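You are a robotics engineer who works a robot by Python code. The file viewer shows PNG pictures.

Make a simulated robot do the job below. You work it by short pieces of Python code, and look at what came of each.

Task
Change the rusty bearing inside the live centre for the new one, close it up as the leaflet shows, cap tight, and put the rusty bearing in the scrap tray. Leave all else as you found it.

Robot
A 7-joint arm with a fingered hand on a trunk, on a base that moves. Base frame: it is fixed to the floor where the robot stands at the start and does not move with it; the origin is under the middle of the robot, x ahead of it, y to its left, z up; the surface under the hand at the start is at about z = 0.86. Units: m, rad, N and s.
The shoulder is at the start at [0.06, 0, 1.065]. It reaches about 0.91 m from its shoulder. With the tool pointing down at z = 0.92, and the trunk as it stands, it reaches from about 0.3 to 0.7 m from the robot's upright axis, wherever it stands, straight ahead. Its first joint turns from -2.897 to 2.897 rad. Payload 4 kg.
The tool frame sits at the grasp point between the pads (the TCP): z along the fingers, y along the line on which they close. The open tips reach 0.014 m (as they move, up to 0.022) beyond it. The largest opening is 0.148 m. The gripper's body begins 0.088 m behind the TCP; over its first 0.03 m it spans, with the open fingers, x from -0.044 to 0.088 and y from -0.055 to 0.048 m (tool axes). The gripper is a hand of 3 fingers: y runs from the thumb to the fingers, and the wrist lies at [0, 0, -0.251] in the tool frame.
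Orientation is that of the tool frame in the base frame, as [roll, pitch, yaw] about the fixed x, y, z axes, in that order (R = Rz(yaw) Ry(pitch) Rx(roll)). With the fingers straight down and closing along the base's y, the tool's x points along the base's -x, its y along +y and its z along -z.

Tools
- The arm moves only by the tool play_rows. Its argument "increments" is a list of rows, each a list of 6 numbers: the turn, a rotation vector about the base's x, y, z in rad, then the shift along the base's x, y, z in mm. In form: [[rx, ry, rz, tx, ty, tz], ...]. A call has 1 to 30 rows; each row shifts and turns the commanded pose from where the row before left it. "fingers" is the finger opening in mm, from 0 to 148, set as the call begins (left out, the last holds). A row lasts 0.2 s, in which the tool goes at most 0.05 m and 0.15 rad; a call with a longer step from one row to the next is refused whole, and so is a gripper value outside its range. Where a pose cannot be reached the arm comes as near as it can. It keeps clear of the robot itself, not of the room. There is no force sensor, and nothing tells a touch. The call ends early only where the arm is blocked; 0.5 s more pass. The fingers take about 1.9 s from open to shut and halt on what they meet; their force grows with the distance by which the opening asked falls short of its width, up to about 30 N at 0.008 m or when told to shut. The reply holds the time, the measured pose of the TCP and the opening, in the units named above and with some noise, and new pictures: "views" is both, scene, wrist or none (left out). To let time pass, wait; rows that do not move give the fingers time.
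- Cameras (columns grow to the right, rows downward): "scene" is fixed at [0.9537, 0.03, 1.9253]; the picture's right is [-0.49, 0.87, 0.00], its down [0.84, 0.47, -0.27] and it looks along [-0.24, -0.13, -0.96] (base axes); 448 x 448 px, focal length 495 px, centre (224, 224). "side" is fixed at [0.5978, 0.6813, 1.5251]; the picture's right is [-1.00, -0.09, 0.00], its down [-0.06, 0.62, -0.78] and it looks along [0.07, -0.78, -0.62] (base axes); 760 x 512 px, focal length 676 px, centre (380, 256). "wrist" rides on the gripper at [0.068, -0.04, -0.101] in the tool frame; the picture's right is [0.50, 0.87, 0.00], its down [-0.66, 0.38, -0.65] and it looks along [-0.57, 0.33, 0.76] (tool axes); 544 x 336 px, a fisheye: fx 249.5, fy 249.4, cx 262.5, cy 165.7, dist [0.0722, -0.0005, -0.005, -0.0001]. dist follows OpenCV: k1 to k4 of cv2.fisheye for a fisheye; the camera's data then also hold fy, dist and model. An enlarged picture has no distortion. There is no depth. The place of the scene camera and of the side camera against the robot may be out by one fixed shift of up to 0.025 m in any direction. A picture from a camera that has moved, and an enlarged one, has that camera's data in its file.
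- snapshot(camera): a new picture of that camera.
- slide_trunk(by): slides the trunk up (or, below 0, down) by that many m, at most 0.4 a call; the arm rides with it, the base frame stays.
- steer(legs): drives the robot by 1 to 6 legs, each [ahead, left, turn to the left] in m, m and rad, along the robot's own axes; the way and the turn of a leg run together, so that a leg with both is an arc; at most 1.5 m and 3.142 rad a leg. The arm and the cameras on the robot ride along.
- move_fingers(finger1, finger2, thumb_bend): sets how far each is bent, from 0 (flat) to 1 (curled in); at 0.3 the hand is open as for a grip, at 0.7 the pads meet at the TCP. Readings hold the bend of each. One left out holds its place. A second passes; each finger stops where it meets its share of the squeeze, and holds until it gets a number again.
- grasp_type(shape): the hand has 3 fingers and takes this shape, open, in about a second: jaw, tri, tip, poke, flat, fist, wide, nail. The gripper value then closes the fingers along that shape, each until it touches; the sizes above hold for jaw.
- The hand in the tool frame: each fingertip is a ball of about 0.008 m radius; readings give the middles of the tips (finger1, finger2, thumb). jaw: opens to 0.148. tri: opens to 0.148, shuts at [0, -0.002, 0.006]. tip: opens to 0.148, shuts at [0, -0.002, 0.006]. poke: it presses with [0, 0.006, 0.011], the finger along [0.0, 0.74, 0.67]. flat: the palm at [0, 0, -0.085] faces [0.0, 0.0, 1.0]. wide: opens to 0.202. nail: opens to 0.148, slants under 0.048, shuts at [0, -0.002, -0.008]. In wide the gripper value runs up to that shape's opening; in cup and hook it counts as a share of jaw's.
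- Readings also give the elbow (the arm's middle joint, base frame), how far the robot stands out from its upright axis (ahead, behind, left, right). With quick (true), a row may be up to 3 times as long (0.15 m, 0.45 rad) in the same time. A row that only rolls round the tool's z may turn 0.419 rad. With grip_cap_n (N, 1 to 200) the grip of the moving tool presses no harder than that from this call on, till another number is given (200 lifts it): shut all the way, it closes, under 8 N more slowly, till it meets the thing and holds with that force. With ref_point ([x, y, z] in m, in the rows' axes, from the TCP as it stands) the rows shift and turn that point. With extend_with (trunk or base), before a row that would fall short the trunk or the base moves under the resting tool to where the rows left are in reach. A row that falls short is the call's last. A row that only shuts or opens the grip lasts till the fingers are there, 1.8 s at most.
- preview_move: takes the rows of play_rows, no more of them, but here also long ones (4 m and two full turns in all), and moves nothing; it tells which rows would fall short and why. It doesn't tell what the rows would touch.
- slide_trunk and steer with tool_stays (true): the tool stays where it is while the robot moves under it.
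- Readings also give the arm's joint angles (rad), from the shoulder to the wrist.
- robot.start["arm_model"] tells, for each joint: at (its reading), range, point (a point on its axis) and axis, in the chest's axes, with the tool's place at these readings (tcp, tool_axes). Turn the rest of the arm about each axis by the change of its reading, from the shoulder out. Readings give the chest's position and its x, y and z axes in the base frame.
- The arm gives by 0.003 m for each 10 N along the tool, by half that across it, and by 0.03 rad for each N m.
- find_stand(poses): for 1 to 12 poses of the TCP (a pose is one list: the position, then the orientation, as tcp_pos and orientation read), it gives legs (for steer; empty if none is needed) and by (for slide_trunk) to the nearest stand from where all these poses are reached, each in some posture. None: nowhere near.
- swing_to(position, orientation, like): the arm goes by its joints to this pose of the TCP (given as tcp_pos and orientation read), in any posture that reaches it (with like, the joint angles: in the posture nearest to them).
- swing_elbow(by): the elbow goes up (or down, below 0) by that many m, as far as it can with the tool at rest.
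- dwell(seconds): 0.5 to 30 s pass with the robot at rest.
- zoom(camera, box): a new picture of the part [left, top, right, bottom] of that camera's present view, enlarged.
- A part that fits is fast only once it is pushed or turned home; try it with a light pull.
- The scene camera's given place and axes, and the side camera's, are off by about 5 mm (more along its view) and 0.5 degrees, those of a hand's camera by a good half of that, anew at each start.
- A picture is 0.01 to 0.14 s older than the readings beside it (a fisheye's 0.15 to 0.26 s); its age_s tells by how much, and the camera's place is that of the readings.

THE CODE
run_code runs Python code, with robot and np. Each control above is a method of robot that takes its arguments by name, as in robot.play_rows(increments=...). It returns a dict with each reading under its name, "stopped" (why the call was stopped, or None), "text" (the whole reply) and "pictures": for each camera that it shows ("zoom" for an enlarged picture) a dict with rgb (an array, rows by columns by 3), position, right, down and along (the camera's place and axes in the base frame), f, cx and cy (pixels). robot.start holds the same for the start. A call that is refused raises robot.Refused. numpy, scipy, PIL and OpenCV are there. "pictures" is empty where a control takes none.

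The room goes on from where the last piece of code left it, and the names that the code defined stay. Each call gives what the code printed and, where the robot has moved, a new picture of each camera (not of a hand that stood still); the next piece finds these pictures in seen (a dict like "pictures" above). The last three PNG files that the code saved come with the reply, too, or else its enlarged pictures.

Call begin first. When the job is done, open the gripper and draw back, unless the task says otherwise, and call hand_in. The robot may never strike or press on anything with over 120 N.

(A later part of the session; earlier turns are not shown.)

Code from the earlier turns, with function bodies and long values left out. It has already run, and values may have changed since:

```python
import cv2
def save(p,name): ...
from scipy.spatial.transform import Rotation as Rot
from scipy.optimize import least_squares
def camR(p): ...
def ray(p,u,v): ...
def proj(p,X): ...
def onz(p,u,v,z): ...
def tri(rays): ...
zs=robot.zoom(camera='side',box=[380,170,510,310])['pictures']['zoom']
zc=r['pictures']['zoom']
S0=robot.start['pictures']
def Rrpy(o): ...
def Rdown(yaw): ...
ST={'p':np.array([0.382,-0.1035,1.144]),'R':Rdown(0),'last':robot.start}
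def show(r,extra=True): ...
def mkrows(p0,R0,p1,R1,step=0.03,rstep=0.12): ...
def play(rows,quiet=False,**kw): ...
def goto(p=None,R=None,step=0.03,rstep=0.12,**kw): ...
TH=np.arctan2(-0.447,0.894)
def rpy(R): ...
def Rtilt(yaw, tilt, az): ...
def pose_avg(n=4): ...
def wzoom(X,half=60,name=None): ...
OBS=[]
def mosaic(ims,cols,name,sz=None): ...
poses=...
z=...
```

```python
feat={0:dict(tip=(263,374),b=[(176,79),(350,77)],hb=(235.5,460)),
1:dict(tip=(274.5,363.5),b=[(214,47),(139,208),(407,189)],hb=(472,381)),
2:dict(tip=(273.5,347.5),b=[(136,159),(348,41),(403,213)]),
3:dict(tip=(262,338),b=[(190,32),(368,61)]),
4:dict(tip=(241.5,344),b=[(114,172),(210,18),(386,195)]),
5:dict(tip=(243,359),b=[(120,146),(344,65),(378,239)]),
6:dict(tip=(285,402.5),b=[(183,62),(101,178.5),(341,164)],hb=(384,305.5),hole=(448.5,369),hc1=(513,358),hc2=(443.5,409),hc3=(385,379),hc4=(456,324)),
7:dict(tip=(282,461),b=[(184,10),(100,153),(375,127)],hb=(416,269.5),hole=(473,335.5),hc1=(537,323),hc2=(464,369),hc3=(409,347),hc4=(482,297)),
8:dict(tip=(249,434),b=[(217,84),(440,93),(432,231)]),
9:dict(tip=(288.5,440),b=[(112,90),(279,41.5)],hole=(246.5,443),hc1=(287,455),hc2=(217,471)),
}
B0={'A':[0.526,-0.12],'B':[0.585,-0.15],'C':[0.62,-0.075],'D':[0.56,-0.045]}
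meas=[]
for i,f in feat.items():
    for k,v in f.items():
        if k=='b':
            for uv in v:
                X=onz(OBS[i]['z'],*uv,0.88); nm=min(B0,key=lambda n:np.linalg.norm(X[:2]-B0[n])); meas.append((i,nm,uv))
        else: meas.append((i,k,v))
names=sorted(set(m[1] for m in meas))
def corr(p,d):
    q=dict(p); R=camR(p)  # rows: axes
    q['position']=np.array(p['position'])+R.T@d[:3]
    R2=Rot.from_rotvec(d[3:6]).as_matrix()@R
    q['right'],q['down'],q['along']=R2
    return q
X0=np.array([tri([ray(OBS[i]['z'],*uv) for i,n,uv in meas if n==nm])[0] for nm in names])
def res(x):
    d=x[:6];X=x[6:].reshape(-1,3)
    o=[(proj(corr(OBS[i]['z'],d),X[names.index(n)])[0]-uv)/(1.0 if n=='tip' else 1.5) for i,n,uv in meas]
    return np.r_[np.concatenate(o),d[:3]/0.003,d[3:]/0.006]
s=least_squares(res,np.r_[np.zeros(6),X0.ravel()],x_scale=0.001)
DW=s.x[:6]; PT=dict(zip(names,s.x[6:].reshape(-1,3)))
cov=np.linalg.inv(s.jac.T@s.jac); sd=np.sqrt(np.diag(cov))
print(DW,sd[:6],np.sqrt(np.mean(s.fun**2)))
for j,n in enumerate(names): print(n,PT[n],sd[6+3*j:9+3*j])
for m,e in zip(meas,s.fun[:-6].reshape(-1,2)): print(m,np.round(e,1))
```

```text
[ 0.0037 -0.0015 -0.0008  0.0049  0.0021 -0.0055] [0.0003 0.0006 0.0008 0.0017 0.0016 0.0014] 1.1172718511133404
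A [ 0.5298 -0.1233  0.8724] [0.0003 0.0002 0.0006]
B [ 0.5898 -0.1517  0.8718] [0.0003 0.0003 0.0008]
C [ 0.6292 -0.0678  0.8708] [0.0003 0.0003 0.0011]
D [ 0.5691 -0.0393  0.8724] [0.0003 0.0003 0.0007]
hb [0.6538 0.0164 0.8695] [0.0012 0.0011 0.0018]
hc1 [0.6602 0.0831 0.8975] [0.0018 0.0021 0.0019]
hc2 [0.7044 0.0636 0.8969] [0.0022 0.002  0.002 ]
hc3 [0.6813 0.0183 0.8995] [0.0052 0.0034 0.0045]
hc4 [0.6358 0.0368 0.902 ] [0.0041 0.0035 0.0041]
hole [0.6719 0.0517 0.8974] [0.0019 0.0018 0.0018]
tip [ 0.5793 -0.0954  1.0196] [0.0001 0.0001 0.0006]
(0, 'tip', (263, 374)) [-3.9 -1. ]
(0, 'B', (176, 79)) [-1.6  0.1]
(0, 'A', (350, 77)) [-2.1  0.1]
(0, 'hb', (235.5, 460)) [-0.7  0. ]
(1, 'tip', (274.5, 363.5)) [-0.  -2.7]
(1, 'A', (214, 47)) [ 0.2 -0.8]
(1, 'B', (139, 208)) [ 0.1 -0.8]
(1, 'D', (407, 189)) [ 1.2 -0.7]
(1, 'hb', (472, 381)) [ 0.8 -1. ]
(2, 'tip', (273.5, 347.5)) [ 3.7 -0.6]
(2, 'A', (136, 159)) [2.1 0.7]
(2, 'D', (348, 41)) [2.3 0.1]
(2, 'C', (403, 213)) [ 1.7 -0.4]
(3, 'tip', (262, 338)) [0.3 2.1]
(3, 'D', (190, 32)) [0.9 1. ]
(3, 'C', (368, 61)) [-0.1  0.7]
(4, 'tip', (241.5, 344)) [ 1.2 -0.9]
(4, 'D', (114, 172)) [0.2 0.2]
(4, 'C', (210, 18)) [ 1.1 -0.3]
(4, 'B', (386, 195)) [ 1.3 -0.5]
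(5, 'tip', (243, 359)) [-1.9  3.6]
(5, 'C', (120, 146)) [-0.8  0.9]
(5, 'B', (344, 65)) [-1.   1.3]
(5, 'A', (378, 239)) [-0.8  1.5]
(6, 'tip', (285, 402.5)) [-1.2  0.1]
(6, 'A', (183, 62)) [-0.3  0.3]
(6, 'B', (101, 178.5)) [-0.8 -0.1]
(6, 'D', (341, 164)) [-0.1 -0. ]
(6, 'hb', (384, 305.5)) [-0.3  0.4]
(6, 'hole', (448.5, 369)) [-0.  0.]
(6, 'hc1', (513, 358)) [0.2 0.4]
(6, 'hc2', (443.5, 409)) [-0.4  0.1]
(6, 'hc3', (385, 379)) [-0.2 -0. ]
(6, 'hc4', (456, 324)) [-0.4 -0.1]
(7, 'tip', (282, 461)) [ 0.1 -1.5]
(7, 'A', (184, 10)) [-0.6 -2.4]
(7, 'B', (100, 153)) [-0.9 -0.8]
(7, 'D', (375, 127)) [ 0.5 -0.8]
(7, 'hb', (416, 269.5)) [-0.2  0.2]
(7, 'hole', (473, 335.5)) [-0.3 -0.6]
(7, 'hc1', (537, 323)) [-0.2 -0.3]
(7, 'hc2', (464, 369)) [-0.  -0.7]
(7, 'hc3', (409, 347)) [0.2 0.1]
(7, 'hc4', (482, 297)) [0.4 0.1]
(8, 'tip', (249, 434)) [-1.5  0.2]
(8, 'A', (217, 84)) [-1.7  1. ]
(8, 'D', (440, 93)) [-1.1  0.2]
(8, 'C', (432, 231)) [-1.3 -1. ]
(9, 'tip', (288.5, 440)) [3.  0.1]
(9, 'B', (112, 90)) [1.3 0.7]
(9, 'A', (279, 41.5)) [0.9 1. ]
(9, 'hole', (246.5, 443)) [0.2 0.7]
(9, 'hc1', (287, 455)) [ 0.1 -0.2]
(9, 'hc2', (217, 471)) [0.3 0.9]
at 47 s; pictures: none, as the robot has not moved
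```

```python
for o in OBS:
    z=o['z']
    print(o['R'].T@(z['position']-o['P'])*1e3, Rot.from_matrix(camR(z)@o['R']).as_rotvec(), z['cx'],z['cy'],z['age_s'])
for i in range(5):
    p=robot.snapshot(camera='wrist')['pictures']['wrist']; print(p['position'],p['along'],p['right'])
print(ST['last']['text'])
```

```text
[  68.4532  -39.966  -102.3855] [ 0.6467  0.3714 -1.0019] 276.9 531.4 0.244
[  67.6106  -40.4751 -101.5357] [ 0.6453  0.3738 -0.9995] 270.0 531.1 0.254
[  67.4052  -40.6805 -101.9572] [ 0.6465  0.3744 -1.0008] 270.0 531.1 0.23
[  68.9739  -40.7829 -101.9601] [ 0.6443  0.3719 -0.9999] 273.6 531.1 0.24
[  69.1975  -41.0072 -102.0903] [ 0.6454  0.3722 -1.003 ] 270.0 531.1 0.25
[  68.509   -40.8693 -101.3348] [ 0.6456  0.3714 -1.0006] 273.6 531.1 0.226
[  68.9738  -39.1689 -101.5101] [ 0.6471  0.3729 -1.0012] 91.7 318.7 0.234
[  69.0076  -39.7278 -100.8584] [ 0.6457  0.3739 -0.9998] 202.0 496.7 0.246
[  69.3512  -39.2696 -102.2002] [ 0.6463  0.3706 -1.0007] 328.3 493.7 0.225
[  67.9404  -39.6744 -102.4117] [ 0.6456  0.3717 -1.0015] 225.6 499.8 0.241
[ 0.5084 -0.274   1.1504] [ 0.4328  0.7423 -0.5116] [-0.7999  0.5779  0.1619]
[ 0.5084 -0.274   1.1504] [ 0.4328  0.7423 -0.5116] [-0.7999  0.5779  0.1619]
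[ 0.5084 -0.274   1.1504] [ 0.4328  0.7423 -0.5116] [-0.7999  0.5779  0.1619]
[ 0.5084 -0.274   1.1504] [ 0.4328  0.7423 -0.5116] [-0.7999  0.5779  0.1619]
[ 0.5084 -0.274   1.1504] [ 0.4328  0.7423 -0.5116] [-0.7999  0.5779  0.1619]
t: 47.0
tcp_pos: [0.5608, -0.1806, 1.0783]
orientation: [2.842, 0.184, -2.773]
width: 0.148
shape: jaw
bend: [0.3, 0.3, 0.3]
fingertips: [[0.0711, 0.0409, 0.0063], [-0.0714, 0.0405, 0.0063], [-0.0003, -0.0817, 0.0053]]
joint angles: [0.497, 0.635, -0.002, 1.044, 0.332, 1.581, -2.482]
elbow: [0.2627, -0.1102, 1.3111]
joints allow a turn about the tool's z of: [5.76, -0.524]
trunk travel left (down, up): [-0.5, 0.09]
robot x, y, heading: [-0.0014, 0.0025, 0.0]
stands out: [0.623, 0.285, 0.314, 0.326]
chest position: [-0.0009, 0.0005, 1.0642]
chest axes: [[1.0, 0.0, -0.0001], [0.0, 1.0, 0.0], [0.0001, 0.0, 1.0]]
at 47 s; pictures: none, as the robot has not moved
```

```python
cmds=[(np.array([0.577,-0.10,1.08]),Rdown(y)) for y in [0.6,-0.4,-1.4,-2.4,-3.4,-4.4]]+[(np.array(p),R) for p,R in poses]
tC=np.mean([o['R'].T@(o['z']['position']-o['P']) for o in OBS],0)
RC=Rot.from_matrix(np.array([camR(o['z'])@o['R'] for o in OBS])).mean().as_matrix()
def camfrom(z,P,R):
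    q=dict(z); q['position']=P+R@tC; q['right'],q['down'],q['along']=RC@R.T; return q
def toolfrom(z):
    R=Rot.from_matrix(camR(z).T@RC).as_matrix(); return z['position']-R@tC,R
def blend(lst,w):
    return np.average([a for a,b in lst],0,w),Rot.from_matrix(np.array([b for a,b in lst])).mean(w).as_matrix()
for w in [(1,0,0),(0,1,0),(0,0,1),(1,1,0),(1,1,1),(1,1,2)]:
    cams=[camfrom(o['z'],*blend([toolfrom(o['z']),(o['P'],o['R']),c],np.array(w)+1e-9)) for o,c in zip(OBS,cmds)]
    def res(x):
        d=x[:6];X=x[6:].reshape(-1,3)
        o=[(proj(corr(cams[i],d),X[names.index(n)])[0]-uv)/(1.0 if n=='tip' else 1.5) for i,n,uv in meas]
        return np.r_[np.concatenate(o),d[:3]/0.003,d[3:]/0.006]
    s=least_squares(res,np.r_[np.zeros(6),X0.ravel()],x_scale=0.001)
    print(w,s.x[:6],np.sqrt(np.mean(s.fun**2)),s.x[6:].reshape(-1,3)[names.index('tip')])
```

```text
(1, 0, 0) [ 0.0037 -0.0015 -0.0008  0.0049  0.0021 -0.0055] 1.11381287086059 [ 0.5793 -0.0954  1.0196]
(0, 1, 0) [ 0.002  -0.0006 -0.0031  0.007  -0.0065  0.0021] 1.1153103083524238 [ 0.579  -0.0954  1.0213]
(0, 0, 1) [ 0.0043 -0.0009 -0.0008  0.0034  0.0042 -0.0076] 0.7166431651458052 [ 0.5791 -0.0956  1.0202]
(1, 1, 0) [ 0.0028 -0.0011 -0.0018  0.006  -0.0023 -0.0017] 0.9178121913000229 [ 0.5791 -0.0954  1.0204]
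(1, 1, 1) [ 0.0033 -0.0011 -0.0014  0.0051 -0.0001 -0.0036] 0.6791657269312833 [ 0.5791 -0.0954  1.0203]
(1, 1, 2) [ 0.0035 -0.0011 -0.0013  0.0047  0.0009 -0.0046] 0.6102715666028534 [ 0.5791 -0.0955  1.0203]
at 47 s; pictures: none, as the robot has not moved
```

```python
DW=s.x[:6].copy(); PT=dict(zip(names,s.x[6:].reshape(-1,3))); print(PT)
for o,c in zip(OBS,cams): o['c']=corr(c,DW)
AX=np.array([0.5791,-0.0955])
def wcam(z,r=None):
    r=r or ST['last']
    return corr(camfrom(z,*blend([toolfrom(z),(np.array(r['tcp_pos']),Rrpy(r['orientation'])),(ST['p'],ST['R'])],np.array([1,1,2.]))),DW)
def fitcam(p,pts):
    def res(d): return np.r_[np.concatenate([proj(corr(p,d),X)[0]-uv for X,uv in pts]),d[:3]/0.015,d[3:]/0.009]
    s=least_squares(res,np.zeros(6),x_scale=0.001); print(s.x,np.round(s.fun[:-6],1)); return s.x
DSIDE=fitcam(zs,[(PT['tip'],(392,43)),(PT['C'],(243,391)),(PT['D'],(394,447)),(PT['A'],(491,318))])
DSC=fitcam(zc,[(PT['C'],(173,217)),(PT['D'],(250,164)),(PT['B'],(94,115)),(PT['hole'],(305,340)),(PT['hb'],(266,309))])
def circ(c,r,n=90,axis=None):
    a=np.linspace(0,2*np.pi,n); P=np.c_[r*np.cos(a),r*np.sin(a),0*a]
    if axis is not None: P=P@axis.T
    return P+np.array(c)
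def overlay(p,circs,scale=2,gain=1.0,pts=()):
    im=np.clip(255*(p['rgb']/255.)**(1/gain),0,255).astype(np.uint8)
    im=cv2.resize(im,None,fx=scale,fy=scale,interpolation=cv2.INTER_CUBIC)
    cols=[(255,0,0),(0,255,0),(0,200,255),(255,255,0),(255,0,255),(255,128,0),(255,255,255)]
    for i,c in enumerate(circs):
        for u,v in proj(p,c if isinstance(c,np.ndarray) else circ(*c)):
            cv2.circle(im,(int(round((u+.5)*scale-.5)),int(round((v+.5)*scale-.5))),1,cols[i%7],-1)
    for X in pts:
        u,v=proj(p,X)[0]; cv2.drawMarker(im,(int(round((u+.5)*scale-.5)),int(round((v+.5)*scale-.5))),(255,0,0),cv2.MARKER_CROSS,12,1)
    return im
C=lambda z,r:([AX[0],AX[1],z],r)
cs=[C(0.9995,0.012),C(0.985,0.012),C(0.983,0.0285),C(0.955,0.0285),C(0.93,0.025)]
save(overlay(OBS[7]['c'],cs,2,1.8),'a.png'); save(overlay(corr(zs,DSIDE),cs,2,1.8)[:,400:1200],'b.png')
```

```text
{'A': array([ 0.5297, -0.1233,  0.872 ]), 'B': array([ 0.5898, -0.1518,  0.8717]), 'C': array([ 0.6291, -0.0677,  0.8716]), 'D': array([ 0.5686, -0.0393,  0.8726]), 'hb': array([0.6551, 0.0181, 0.8672]), 'hc1': array([0.6592, 0.0833, 0.8979]), 'hc2': array([0.7035, 0.0639, 0.8974]), 'hc3': array([0.6813, 0.0189, 0.8991]), 'hc4': array([0.6356, 0.0375, 0.9017]), 'hole': array([0.671 , 0.0519, 0.8978]), 'tip': array([ 0.5791, -0.0955,  1.0203])}
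[-0.      0.012   0.0085  0.0027  0.0011 -0.0017] [ 0.2  0.3 -0.4  0.5 -0.1 -0.7  0.3 -0.1]
[-0.0026  0.013   0.0041  0.0011  0.001  -0.004 ] [ 0.1 -0.2 -0.2 -0.5  0.4  0.4  0.4  1.  -0.8 -0.7]
at 47 s; pictures: a.png, b.png
```

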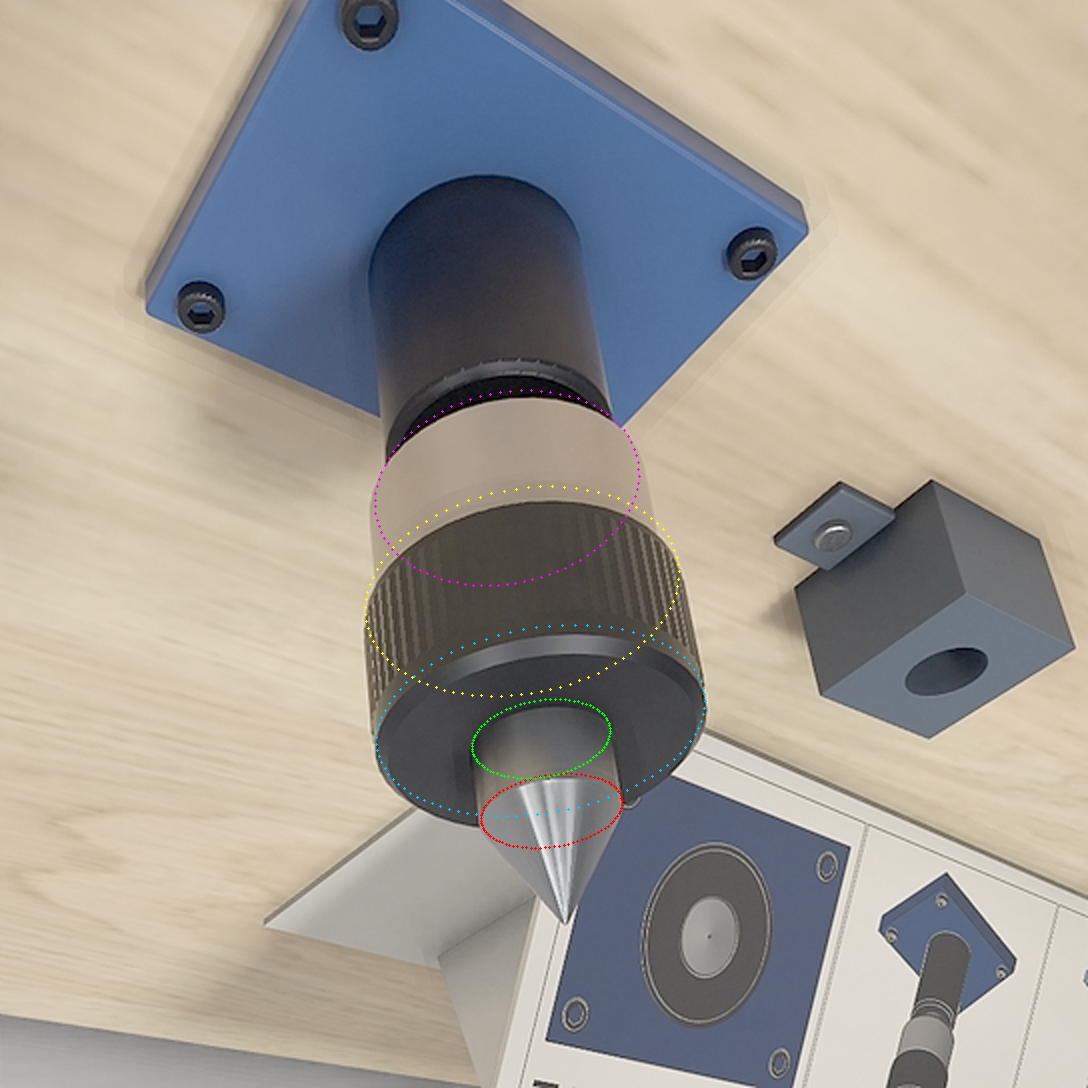

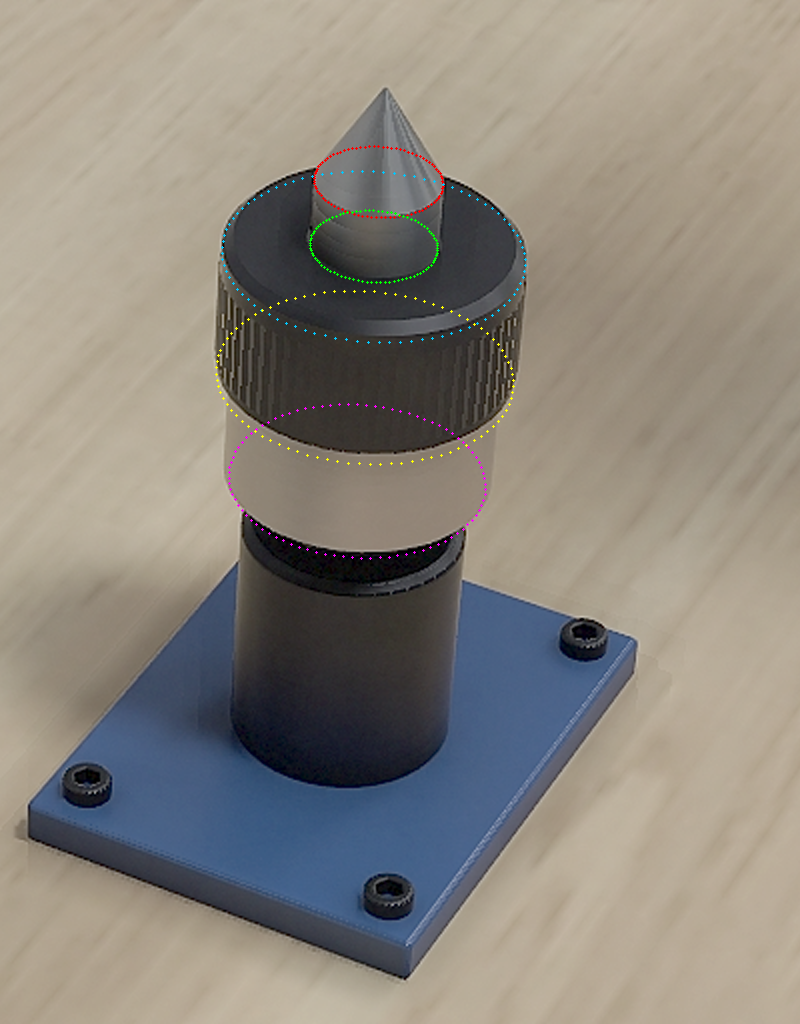

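```python
sc=corr(S0['scene'],DSC); sd_=corr(S0['side'],DSIDE)
e=np.array(PT['D']+PT['C']-PT['A']-PT['B']); tng=np.array([e[0],e[1],0]); tng/=np.linalg.norm(tng); nrm=np.array([tng[1],-tng[0],0]); TH=np.arctan2(nrm[1],nrm[0]); print(TH,nrm,tng)
def nt(X): return np.round([X[:2]@nrm[:2],X[:2]@tng[:2]],3)
for a in [(0,103),(188,0),(210,0),(447,298),(198,447),(375,447),(447,395)]: print('table sc',a,nt(onz(sc,*a,0.86)))
for a in [(375,87),(651,156),(465,511),(272,150)]: print('table side',a,nt(onz(sd_,*a,0.86)))
for a in [(667,186),(731,54),(535,452)]: print('floor side',a,nt(onz(sd_,*a,0.0)))
print('bearing',onz(sc,93.5,248.5,0.876),nt(onz(sc,93.5,248.5,0.876)))
print('centre',nt(PT['tip']),'hole',nt(PT['hole']))
print('tray',[nt(onz(sc,*a,0.885)) for a in [(28,93),(71,67),(108,118),(65,146)]])
r=goto([0.5,-0.2,1.14],Rdown(-0.4)); r=goto([0.42,-0.32,1.14],Rtilt(-1.8,0.3,-1.8))
```

```text
-0.43547223256157935 [ 0.9067 -0.4218  0.    ] [0.4218 0.9067 0.    ]
table sc (0, 103) [ 0.946 -0.36 ]
table sc (188, 0) [ 0.417 -0.337]
table sc (210, 0) [ 0.372 -0.305]
table sc (447, 298) [0.4   0.606]
table sc (198, 447) [0.997 0.535]
table sc (375, 447) [0.715 0.739]
table sc (447, 395) [0.534 0.75 ]
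table side (375, 87) [ 0.982 -0.349]
table side (651, 156) [ 0.376 -0.349]
table side (465, 511) [0.373 0.493]
table side (272, 150) [ 1.009 -0.008]
floor side (667, 186) [ 0.423 -1.748]
floor side (731, 54) [ 0.409 -3.356]
floor side (535, 452) [ 0.442 -0.252]
bearing [ 0.896 -0.33   0.876] [0.952 0.079]
centre [0.565 0.158] hole [0.586 0.33 ]
tray [array([ 0.878, -0.326]), array([ 0.761, -0.327]), array([ 0.761, -0.161]), array([ 0.878, -0.159])]
t 49.2 tcp [ 0.5    -0.2     1.1395] err_mm [ 0.   0.  -0.5] roterr [-0.002  0.001 -0.003] yaw -0.403 w 0.148 stop None
   q [0.281, 0.391, -0.213, 1.213, 0.077, 1.548, -1.648]
t 52.0 tcp [ 0.4201 -0.3201  1.1412] err_mm [ 0.1 -0.1  1.2] roterr [ 0.004 -0.001 -0.007] yaw -1.808 w 0.148 stop None
   q [0.161, 0.309, -0.56, 1.407, -0.106, 1.34, -0.435]
at 52 s; pictures: scene, wrist, side
```

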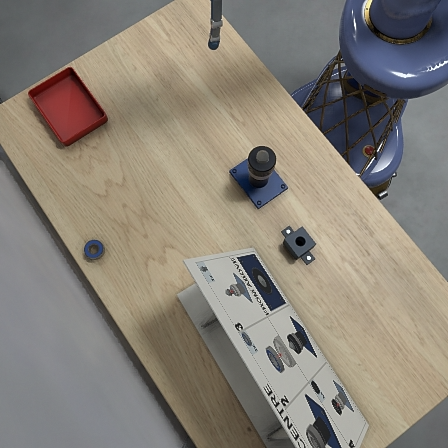

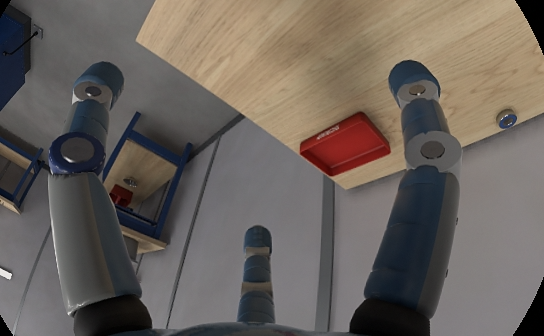

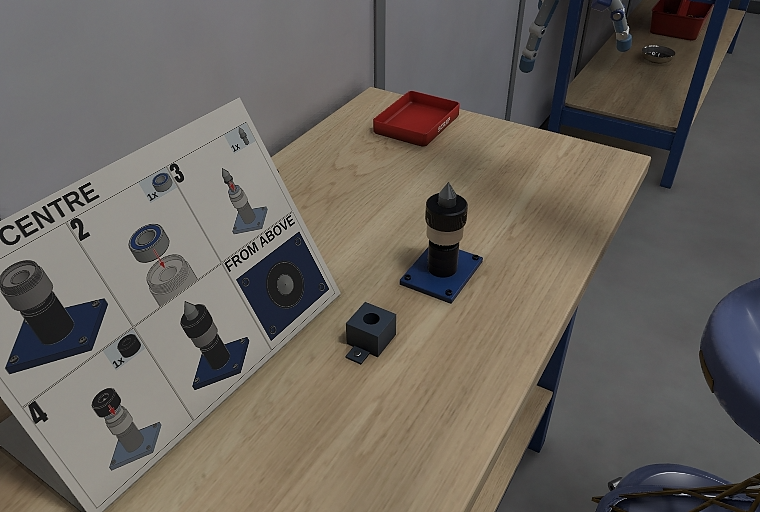

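```python
w=wcam(seen['wrist'])
for a in [(243,117),(205,150),(186,165),(138,113)]: print('floor',a,nt(onz(w,*a,0)))
for a in [(136,40),(343,190),(535,118)]: print('table',a,nt(onz(w,*a,0.86)))
print('bearing',tri([ray(w,507,121),ray(sc,93.5,248.5)]))
z=robot.zoom(camera='wrist',box=[100,20,400,320]); save(z['pictures']['zoom'],'a.png')
r=goto([0.38,-0.40,1.12],Rdown(-3.0)); r=goto(None,Rdown(-4.4))
z=robot.zoom(camera='wrist',box=[110,20,410,320]); save(z['pictures']['zoom'],'b.png'); zb=wcam(z['pictures']['zoom']); print(r['text'])
```

```text
floor (243, 117) [ 1.024 -1.176]
floor (205, 150) [ 1.035 -1.752]
floor (186, 165) [ 1.025 -2.134]
floor (138, 113) [ 0.393 -1.768]
table (136, 40) [ 0.372 -0.347]
table (343, 190) [ 0.991 -0.373]
table (535, 118) [1.013 0.143]
bearing (array([ 0.8959, -0.3347,  0.8751]), [0.0042, 0.0042])
t 54.6 tcp [ 0.3805 -0.4005  1.1204] err_mm [ 0.5 -0.5  0.4] roterr [ 0.002  0.006 -0.002] yaw -3.002 w 0.148 stop None
   q [0.492, 0.564, -0.703, 1.117, 0.349, 1.58, 0.318]
t 57.3 tcp [ 0.3814 -0.401   1.1206] err_mm [ 1.4 -1.   0.6] roterr [ 0.006 -0.002 -0.003] yaw 1.881 w 0.148 stop None
   q [0.365, 0.646, -0.991, 1.121, 0.531, 1.627, 1.616]
t: 57.3
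tcp_pos: [0.3814, -0.401, 1.1206]
orientation: [-3.138, 0.005, -1.261]
width: 0.148
shape: jaw
bend: [0.3, 0.3, 0.3]
fingertips: [[0.0711, 0.0409, 0.0063], [-0.0714, 0.0405, 0.0063], [-0.0003, -0.0817, 0.0053]]
joint angles: [0.365, 0.646, -0.991, 1.121, 0.531, 1.627, 1.616]
elbow: [0.2533, -0.1082, 1.3227]
joints allow a turn about the tool's z of: [1.571, -4.887]
trunk travel left (down, up): [-0.5, 0.09]
robot x, y, heading: [-0.0014, 0.0025, 0.0]
stands out: [0.47, 0.285, 0.314, 0.491]
chest position: [0.0016, -0.0, 1.0654]
chest axes: [[1.0, 0.0, -0.0001], [0.0, 1.0, 0.0001], [0.0001, -0.0001, 1.0]]
at 57 s; pictures: scene, wrist, side, a.png, b.png
```

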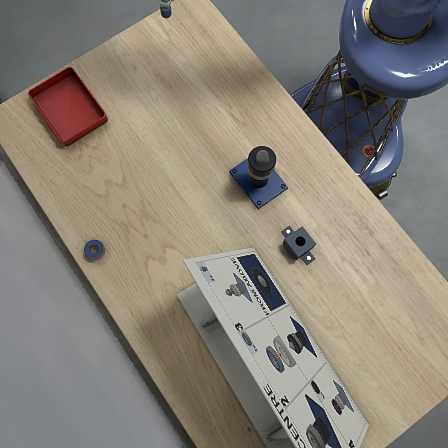

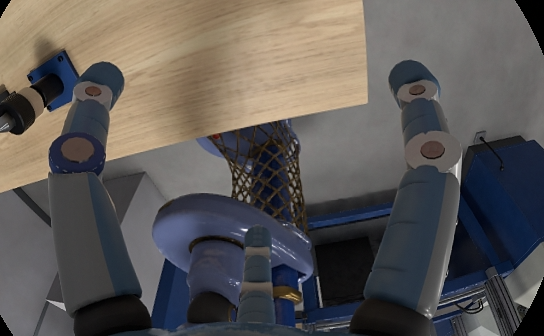

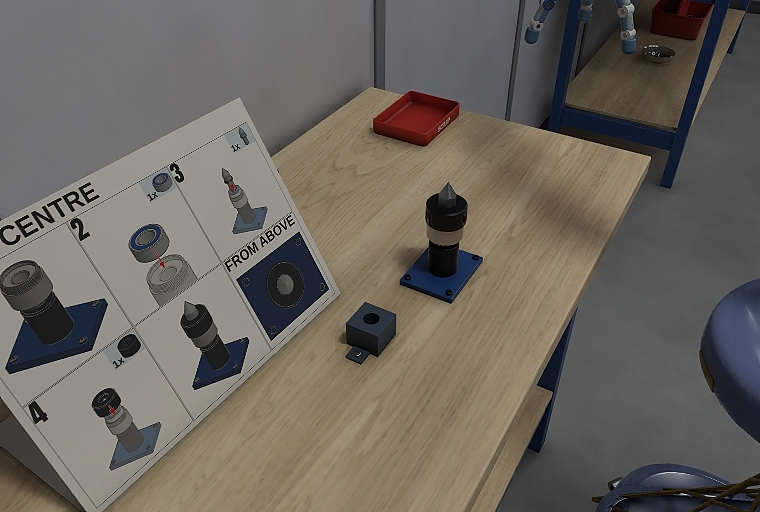

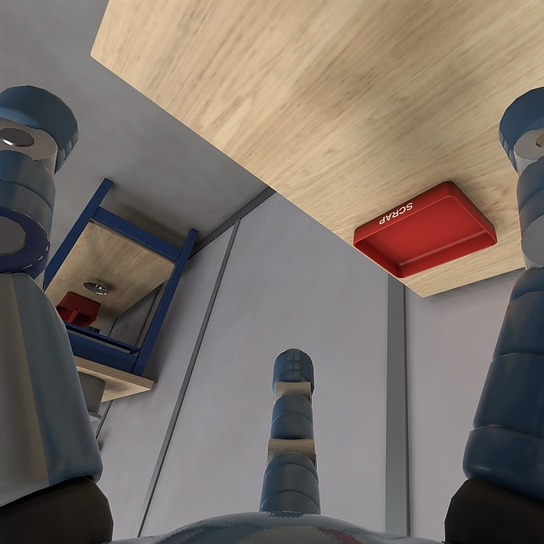

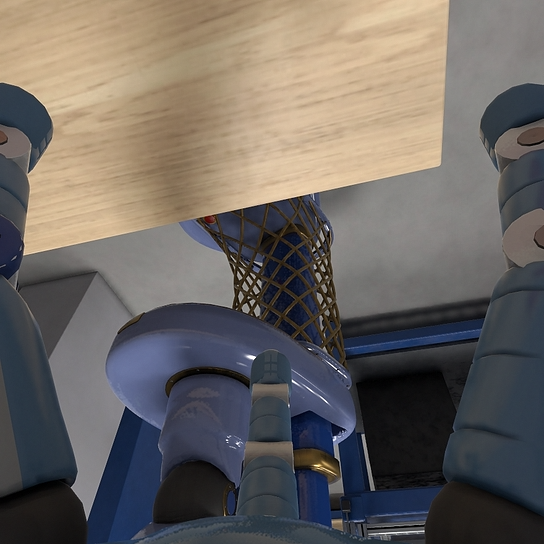

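```python
w=wcam(seen['wrist'])
for a in [(481,133),(470,150),(540,140),(310,205),(390,195),(146,173)]: print('floor',a,nt(onz(w,*a,0)))
print(nt(onz(w,368,103,0.86)))
goto(None,Rdown(-2.9),quiet=True); goto([0.40,-0.25,1.14],Rdown(-1.5),quiet=True); r=goto([0.39,-0.08,1.14],Rdown(-0.5)); print(r['text'])
```

```text
floor (481, 133) [-0.605 -1.507]
floor (470, 150) [-0.749 -1.441]
floor (540, 140) [-0.877 -2.323]
floor (310, 205) [-0.923 -0.136]
floor (390, 195) [-1.026 -0.776]
floor (146, 173) [-0.246  0.9  ]
[ 0.368 -0.344]
t 65.0 tcp [ 0.3917 -0.0789  1.1421] err_mm [1.7 1.1 2.1] roterr [-0.006  0.002 -0.005] yaw -0.505 w 0.148 stop None
   q [0.038, -0.063, -0.187, 1.782, -0.017, 1.421, -1.286]
t: 65.0
tcp_pos: [0.3917, -0.0789, 1.1421]
orientation: [-3.135, 0.001, 2.637]
width: 0.148
shape: jaw
bend: [0.3, 0.3, 0.3]
fingertips: [[0.0711, 0.0409, 0.0063], [-0.0714, 0.0405, 0.0063], [-0.0003, -0.0817, 0.0053]]
joint angles: [0.038, -0.063, -0.187, 1.782, -0.017, 1.421, -1.286]
elbow: [0.0713, -0.0073, 1.4032]
joints allow a turn about the tool's z of: [4.189, -1.745]
trunk travel left (down, up): [-0.5, 0.09]
robot x, y, heading: [-0.0014, 0.0025, 0.0]
stands out: [0.482, 0.285, 0.314, 0.261]
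chest position: [-0.0004, -0.0006, 1.0659]
chest axes: [[1.0, 0.0, 0.0001], [0.0, 1.0, -0.0003], [-0.0001, 0.0003, 1.0]]
at 65 s; pictures: scene, wrist, side
```

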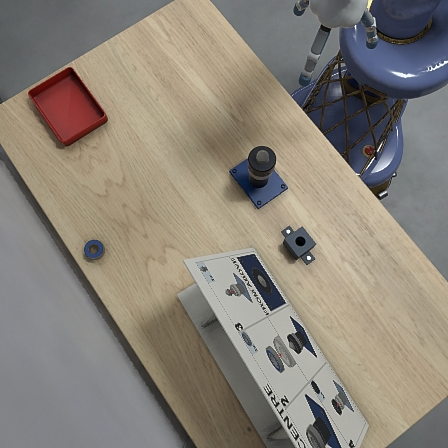

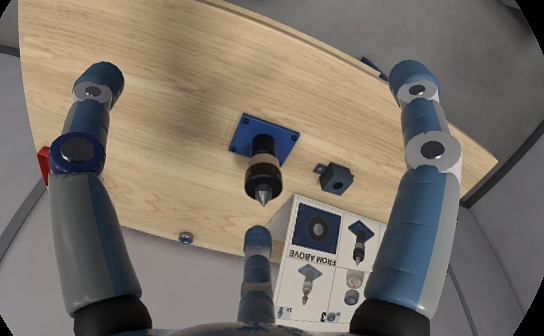

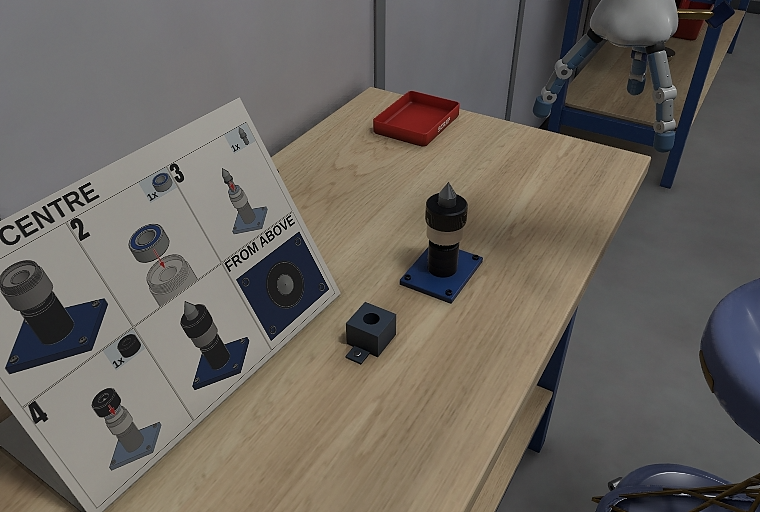

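```python
def W(n,t,z=0): return nrm*n+tng*t+np.array([0,0,z])
def resync(r):
    ST['p']=np.array(r['tcp_pos'],float); ST['R']=Rrpy(r['orientation']); ST['last']=r
def base(): return np.array(ST['last']['robot x, y, heading'])
def drive(n=None,t=None,h=None):
    b=base()
    if n is not None:
        d=W(n,t)[:2]-b[:2]; c,s_=np.cos(b[2]),np.sin(b[2]); leg=[c*d[0]+s_*d[1],-s_*d[0]+c*d[1],0]
    else: leg=[0,0,h-b[2]]
    r=robot.steer(legs=[list(map(float,leg))]); resync(r); b=base()
    print('t',r['t'],'base',b,'nt',nt(b),'h_rel',round(np.degrees(b[2]-TH),1),'stop',r['stopped'],'tcp',r['tcp_pos'],r['stands out'])
    return r
r=drive(0,-0.74); print(r['text'])
if not r['stopped']: r=drive(h=TH+np.radians(72))
if not r['stopped']: r=drive(0.62,-0.74)
```

```text
t 70.4 base [-0.3127 -0.6758 -0.016 ] nt [ 0.002 -0.745] h_rel 24.0 stop None tcp [0.0768, -0.7582, 1.1405] [0.482, 0.343, 0.314, 0.301]
t: 70.4
tcp_pos: [0.0768, -0.7582, 1.1405]
orientation: [-3.141, -0.001, 2.623]
width: 0.148
shape: jaw
bend: [0.3, 0.3, 0.3]
fingertips: [[0.0711, 0.0409, 0.0063], [-0.0714, 0.0405, 0.0063], [-0.0003, -0.0817, 0.0053]]
joint angles: [0.038, -0.063, -0.187, 1.782, -0.014, 1.421, -1.286]
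elbow: [-0.2381, -0.6826, 1.4038]
trunk travel left (down, up): [-0.5, 0.09]
robot x, y, heading: [-0.3127, -0.6758, -0.016]
stands out: [0.482, 0.343, 0.314, 0.301]
chest position: [-0.3144, -0.6735, 1.0652]
chest axes: [[0.9999, -0.0106, 0.0001], [0.0106, 0.9999, -0.0002], [-0.0001, 0.0002, 1.0]]
t 72.9 base [-0.3138 -0.6777  0.822 ] nt [ 0.001 -0.747] h_rel 72.0 stop None tcp [0.0111, -0.4412, 1.1417] [0.482, 0.342, 0.314, 0.295]
t 76.6 base [ 0.2498 -0.9241  0.827 ] nt [ 0.616 -0.732] h_rel 72.3 stop None tcp [0.5741, -0.69, 1.1403] [0.482, 0.337, 0.313, 0.311]
at 77 s; pictures: scene, wrist, side
```

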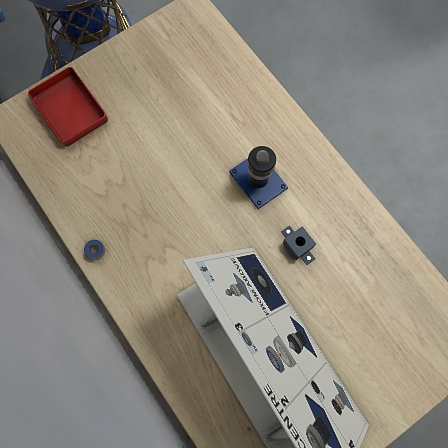

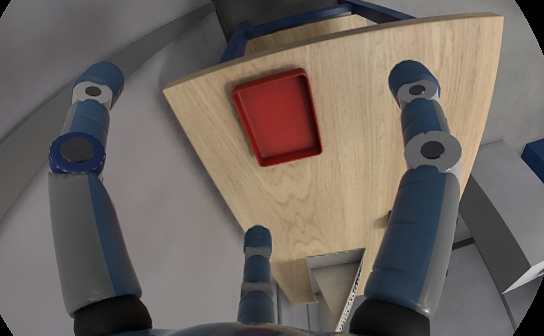

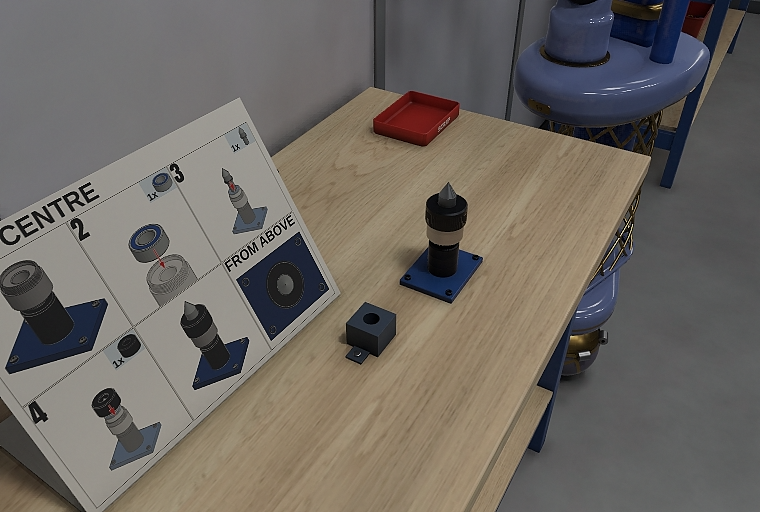

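```python
BN=np.array([0.896,-0.332,0.875])
az=base()[2]
for tl in [0,4,8,12,16,20]:
    R=Rtilt(az,np.radians(tl),az)
    f=robot.find_stand(poses=[list(BN)+rpy(R)]); print(tl,f['text'].replace('\n',' | '))
z=robot.zoom(camera='side',box=[480,0,760,400]); save(z['pictures']['zoom'],'a.png')
z=robot.zoom(camera='scene',box=[0,0,150,150]); save(z['pictures']['zoom'],'b.png')
w=wcam(seen['wrist'])
for a in [(164,89),(502,16)]: print('table',nt(onz(w,*a,0.86)))
for a in [(214,10),(228,45),(120,58),(30,118)]: print('floor',nt(onz(w,*a,0.0)))
```

```text
0 legs: None | by: None
4 legs: None | by: None
8 legs: None | by: None
12 legs: [[0.15, -0.075, 0.0], [0.0, 0.0, 0.262]] | by: 0.0
16 legs: [[0.15, -0.075, 0.0], [0.0, 0.0, 0.262]] | by: 0.0
20 legs: [[0.15, -0.075, 0.0], [0.0, 0.0, 0.262]] | by: 0.0
table [ 0.992 -0.354]
table [ 0.382 -0.351]
floor [ 1.037 -0.401]
floor [ 1.034 -0.219]
floor [ 1.605 -0.373]
floor [ 2.566 -0.344]
at 77 s; pictures: scene, wrist, side, a.png, b.png
```

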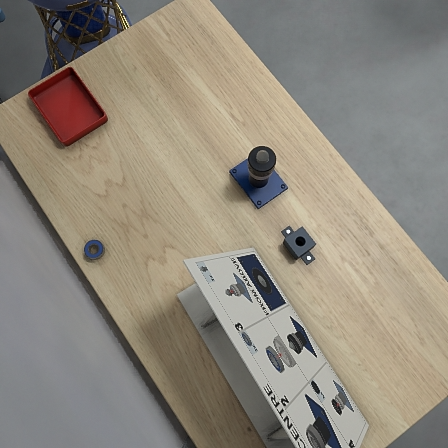

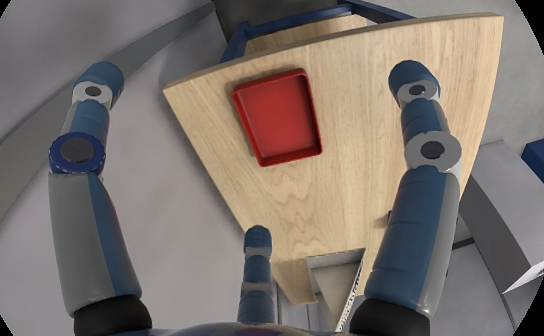

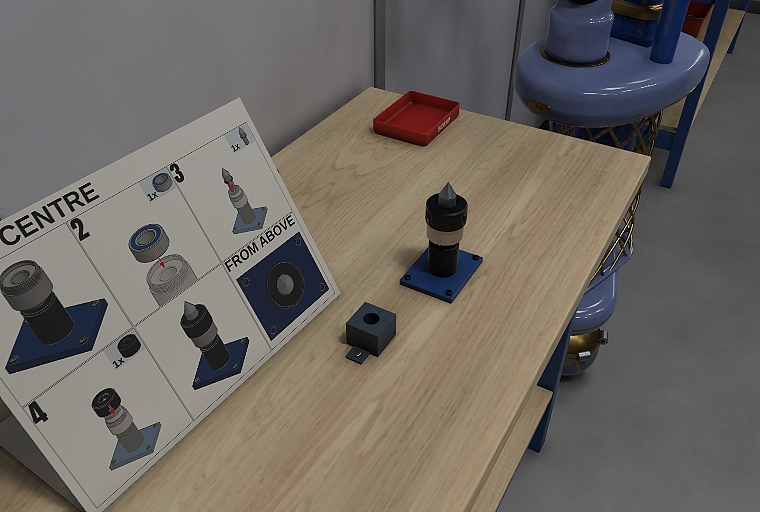

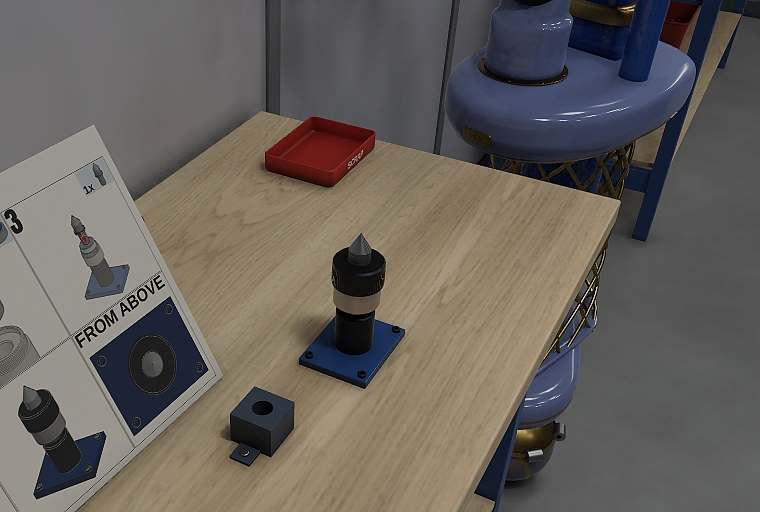

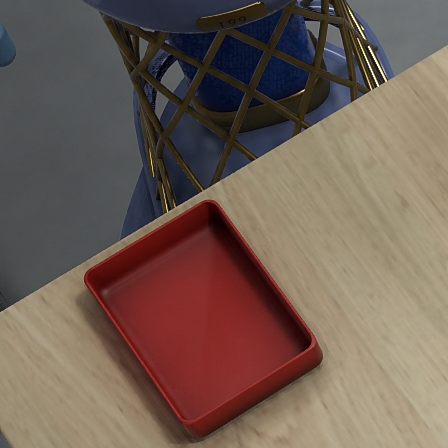

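```python
z1=corr(robot.zoom(camera='side',box=[480,0,760,400])['pictures']['zoom'],DSIDE); z2=corr(z['pictures']['zoom'],DSC)
X,e=tri([ray(z1,477,139),ray(z2,231,21)]); print(X,e,nt(X),np.linalg.norm(X[:2]-base()[:2]))
b=base()
def Rb(x,y,zz): 
    b=base(); return np.array([b[0]+x*np.cos(b[2])-y*np.sin(b[2]),b[1]+x*np.sin(b[2])+y*np.cos(b[2]),zz])
y0=b[2]-0.5
goto(None,Rdown(y0-1.4),quiet=True); r=goto(Rb(0.36,-0.10,1.14),Rdown(b[2]+np.pi-0.3-0.52-2*np.pi))
print(r['text'])
z=robot.zoom(camera='wrist',box=[110,0,410,300]); save(z['pictures']['zoom'],'a.png'); zb=wcam(z['pictures']['zoom'])
```

```text
[ 0.3705 -0.744   0.8185] [0.0023, 0.0023] [ 0.65  -0.518] 0.21679846828185625
t 83.2 tcp [ 0.5664 -0.7266  1.1409] err_mm [-0.4  0.2  0.9] roterr [-0.001 -0.003 -0.002] yaw -3.137 w 0.148 stop None
   q [0.241, -0.138, -0.072, 1.859, -0.009, 1.419, 2.082]
t: 83.2
tcp_pos: [0.5664, -0.7266, 1.1409]
orientation: [3.141, -0.003, 0.005]
width: 0.148
shape: jaw
bend: [0.3, 0.3, 0.3]
fingertips: [[0.0711, 0.0409, 0.0063], [-0.0714, 0.0405, 0.0063], [-0.0003, -0.0817, 0.0053]]
joint angles: [0.241, -0.138, -0.072, 1.859, -0.009, 1.419, 2.082]
elbow: [0.284, -0.8851, 1.4055]
joints allow a turn about the tool's z of: [0.873, -5.236]
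trunk travel left (down, up): [-0.5, 0.09]
robot x, y, heading: [0.2495, -0.924, 0.827]
stands out: [0.464, 0.337, 0.314, 0.311]
chest position: [0.25, -0.9221, 1.0659]
chest axes: [[0.6769, 0.7361, 0.0001], [-0.7361, 0.6769, 0.0], [-0.0001, 0.0, 1.0]]
at 83 s; pictures: scene, wrist, side, a.png
```

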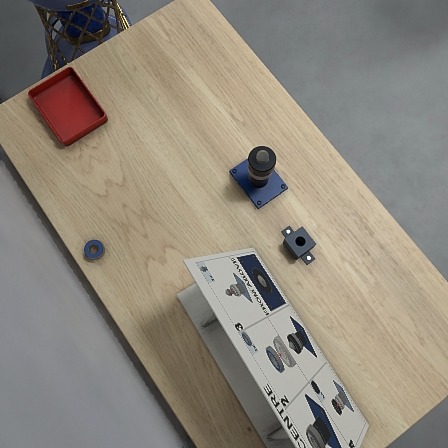

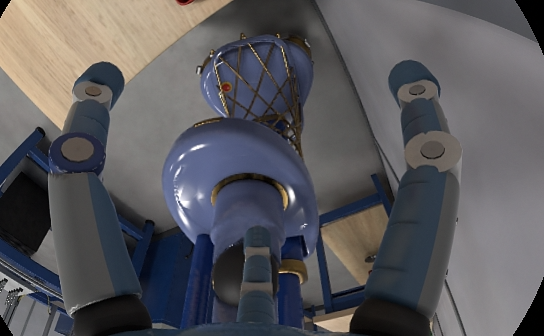

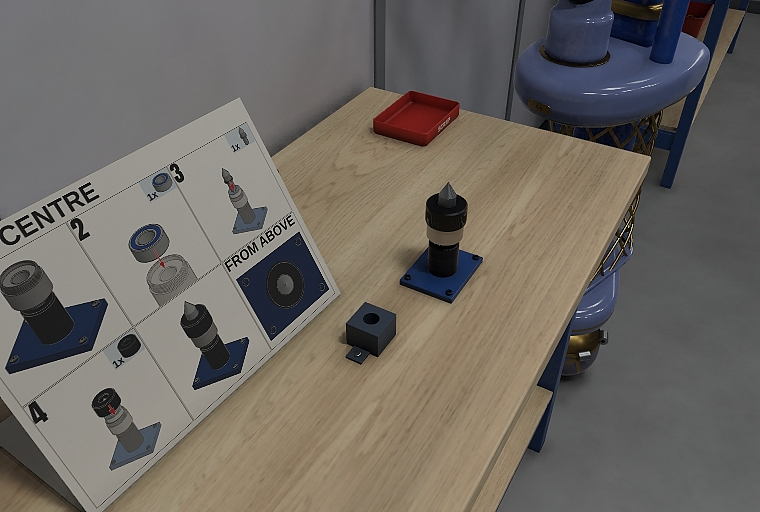

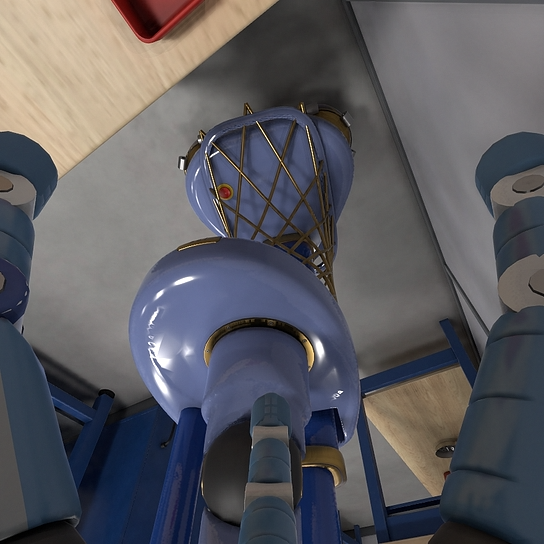

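```python
b=base()
goto(None,Rdown(b[2]-2.4),quiet=True); r=goto(Rb(0.40,0.0,1.14),Rdown(b[2]-0.9))
r=drive(h=TH+np.radians(80))
r=drive(0.66,-0.64)
if not r['stopped']: r=drive(0.678,-0.602)
for tl in [0,4,6,8,10,12]:
    az=TH+np.radians(68); R=Rtilt(az,np.radians(tl),az)
    print(tl,robot.preview_move(increments=[list(np.r_[Rot.from_matrix(R@ST['R'].T).as_rotvec(),(BN+[0,0,0.005]-ST['p'])*1e3])])['text'][:400])
```

```text
t 89.4 tcp [ 0.5197 -0.6283  1.1394] err_mm [-0.6  1.3 -0.6] roterr [-0.006 -0.002  0.   ] yaw -0.073 w 0.148 stop None
   q [-0.098, -0.065, -0.087, 1.785, -0.009, 1.422, -0.656]
t 90.3 base [ 0.2466 -0.9238  0.964 ] nt [ 0.613 -0.734] h_rel 80.2 stop None tcp [0.4783, -0.5935, 1.1401] [0.487, 0.333, 0.314, 0.294]
t 91.8 base [ 0.3284 -0.8573  0.969 ] nt [ 0.659 -0.639] h_rel 80.5 stop None tcp [0.5592, -0.5284, 1.1398] [0.488, 0.345, 0.314, 0.318]
t 93.0 base [ 0.3648 -0.8323  0.963 ] nt [ 0.682 -0.601] h_rel 80.1 stop None tcp [0.5908, -0.5037, 1.1402] [0.488, 0.311, 0.313, 0.322]
0 would fall short: row 1 (row 1: the arm is stretched; short by 0.016 m and 0.017 rad; no clear posture reaches the last pose from here; it does with the base 0.1 m ahead and 0.0 to the left; it does with the tool turned by [0.175, -0.192, 0.0] rad about the base axes; with extend_with the robot looks for a place from which the rows are in reach)
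fingertips at the last pose, as now bent (base frame
4 every row is in reach
fingertips at the last pose, as now bent (base frame): [[0.818, -0.35, 0.869], [0.922, -0.254, 0.879], [0.954, -0.392, 0.874]]
6 every row is in reach
fingertips at the last pose, as now bent (base frame): [[0.818, -0.35, 0.867], [0.922, -0.254, 0.881], [0.954, -0.392, 0.874]]
8 every row is in reach
fingertips at the last pose, as now bent (base frame): [[0.819, -0.35, 0.864], [0.922, -0.254, 0.884], [0.954, -0.392, 0.874]]
10 every row is in reach
fingertips at the last pose, as now bent (base frame): [[0.819, -0.349, 0.862], [0.921, -0.254, 0.886], [0.954, -0.392, 0.874]]
12 every row is in reach
fingertips at the last pose, as now bent (base frame): [[0.82, -0.349, 0.86], [0.921, -0.254, 0.889], [0.954, -0.391, 0.874]]
at 93 s; pictures: scene, wrist, side
```

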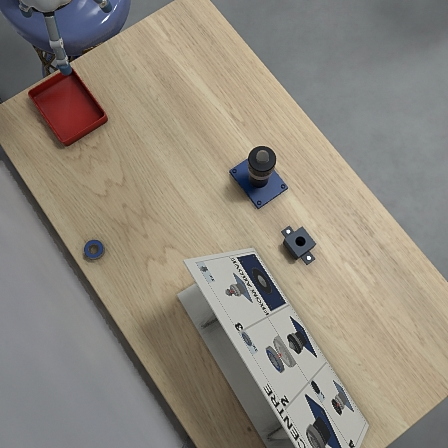

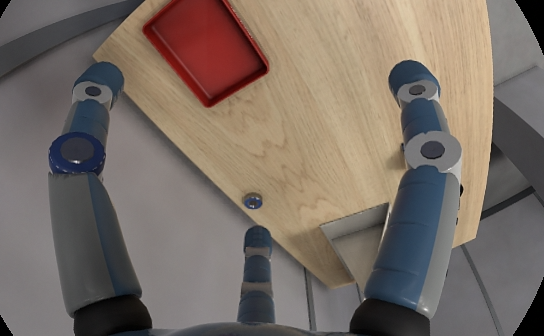

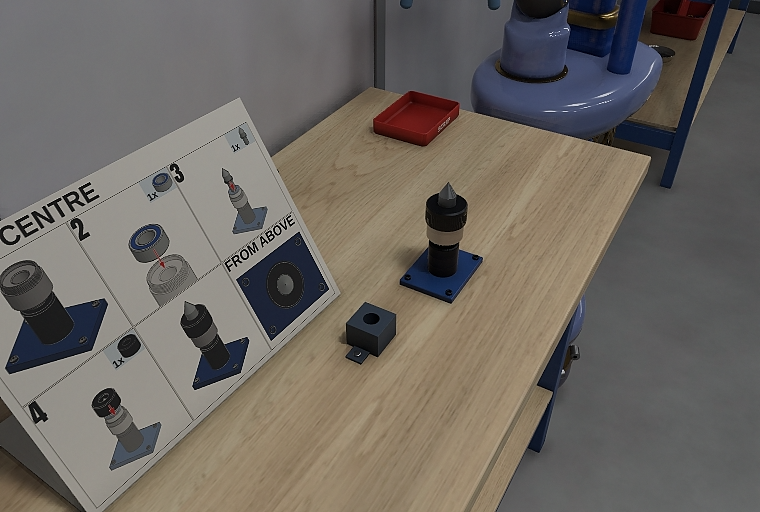

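```python
r=robot.slide_trunk(by=0.07); resync(r); print(r['text'])
az=TH+np.radians(68); YB=az-np.radians(30)
r=goto(W(0.74,-0.06,1.0),Rdown(YB))
ims=[];TIPS={}
for f in [100,70,56,42,24,0]:
    r=play([[0]*6]*3,fingers=f,quiet=True); print(f,r['width'],r['bend'],r['fingertips']); TIPS[f]=r['fingertips']
    u,v=proj(sd_,ST['p']+[0,0,0.04])[0]
    ims.append(robot.zoom(camera='side',box=[int(u-70),int(max(v-50,0)),int(u+70),int(max(v-50,0)+95)])['pictures']['zoom'])
mosaic(ims[1:5],2,'a.png')
```

```text
t: 94.4
tcp_pos: [0.5924, -0.5032, 1.2108]
orientation: [-3.141, 0.003, -3.081]
width: 0.148
shape: jaw
bend: [0.3, 0.3, 0.3]
fingertips: [[0.0711, 0.0409, 0.0063], [-0.0714, 0.0405, 0.0063], [-0.0003, -0.0817, 0.0053]]
joint angles: [-0.101, -0.063, -0.089, 1.787, -0.009, 1.419, -0.654]
elbow: [0.4092, -0.7714, 1.4726]
trunk travel left (down, up): [-0.57, 0.02]
robot x, y, heading: [0.3646, -0.8324, 0.963]
stands out: [0.488, 0.311, 0.314, 0.322]
chest position: [0.3649, -0.833, 1.1348]
chest axes: [[0.5717, 0.8205, 0.0], [-0.8205, 0.5717, -0.0001], [-0.0001, 0.0001, 1.0]]
t 96.6 tcp [ 0.6449 -0.3669  0.9995] err_mm [-0.7 -0.3 -0.5] roterr [-0.007 -0.001 -0.004] yaw 0.224 w 0.148 stop None
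   q [-0.103, 0.529, -0.038, 1.662, 0.021, 0.96, -0.773]
100 0.0994 [0.43, 0.43, 0.43] [[0.0504, 0.0287, 0.0055], [-0.0506, 0.0293, 0.0066], [-0.0004, -0.0584, 0.0061]]
70 0.0699 [0.51, 0.52, 0.51] [[0.0369, 0.021, 0.0051], [-0.0362, 0.0216, 0.0049], [0.0, -0.0429, 0.0066]]
56 0.0556 [0.55, 0.55, 0.55] [[0.031, 0.0175, 0.0064], [-0.0314, 0.0182, 0.0057], [0.0003, -0.0359, 0.0055]]
42 0.0417 [0.59, 0.59, 0.59] [[0.0249, 0.0137, 0.0055], [-0.0249, 0.0143, 0.006], [-0.0002, -0.0293, 0.006]]
24 0.0235 [0.64, 0.64, 0.63] [[0.0169, 0.0092, 0.0058], [-0.017, 0.0102, 0.0058], [-0.0001, -0.0199, 0.0063]]
0 0.0 [0.71, 0.71, 0.7] [[0.005, 0.0039, 0.0069], [-0.0053, 0.0041, 0.0063], [-0.0004, -0.0047, 0.005]]
at 106 s; pictures: scene, wrist, side, a.png
```

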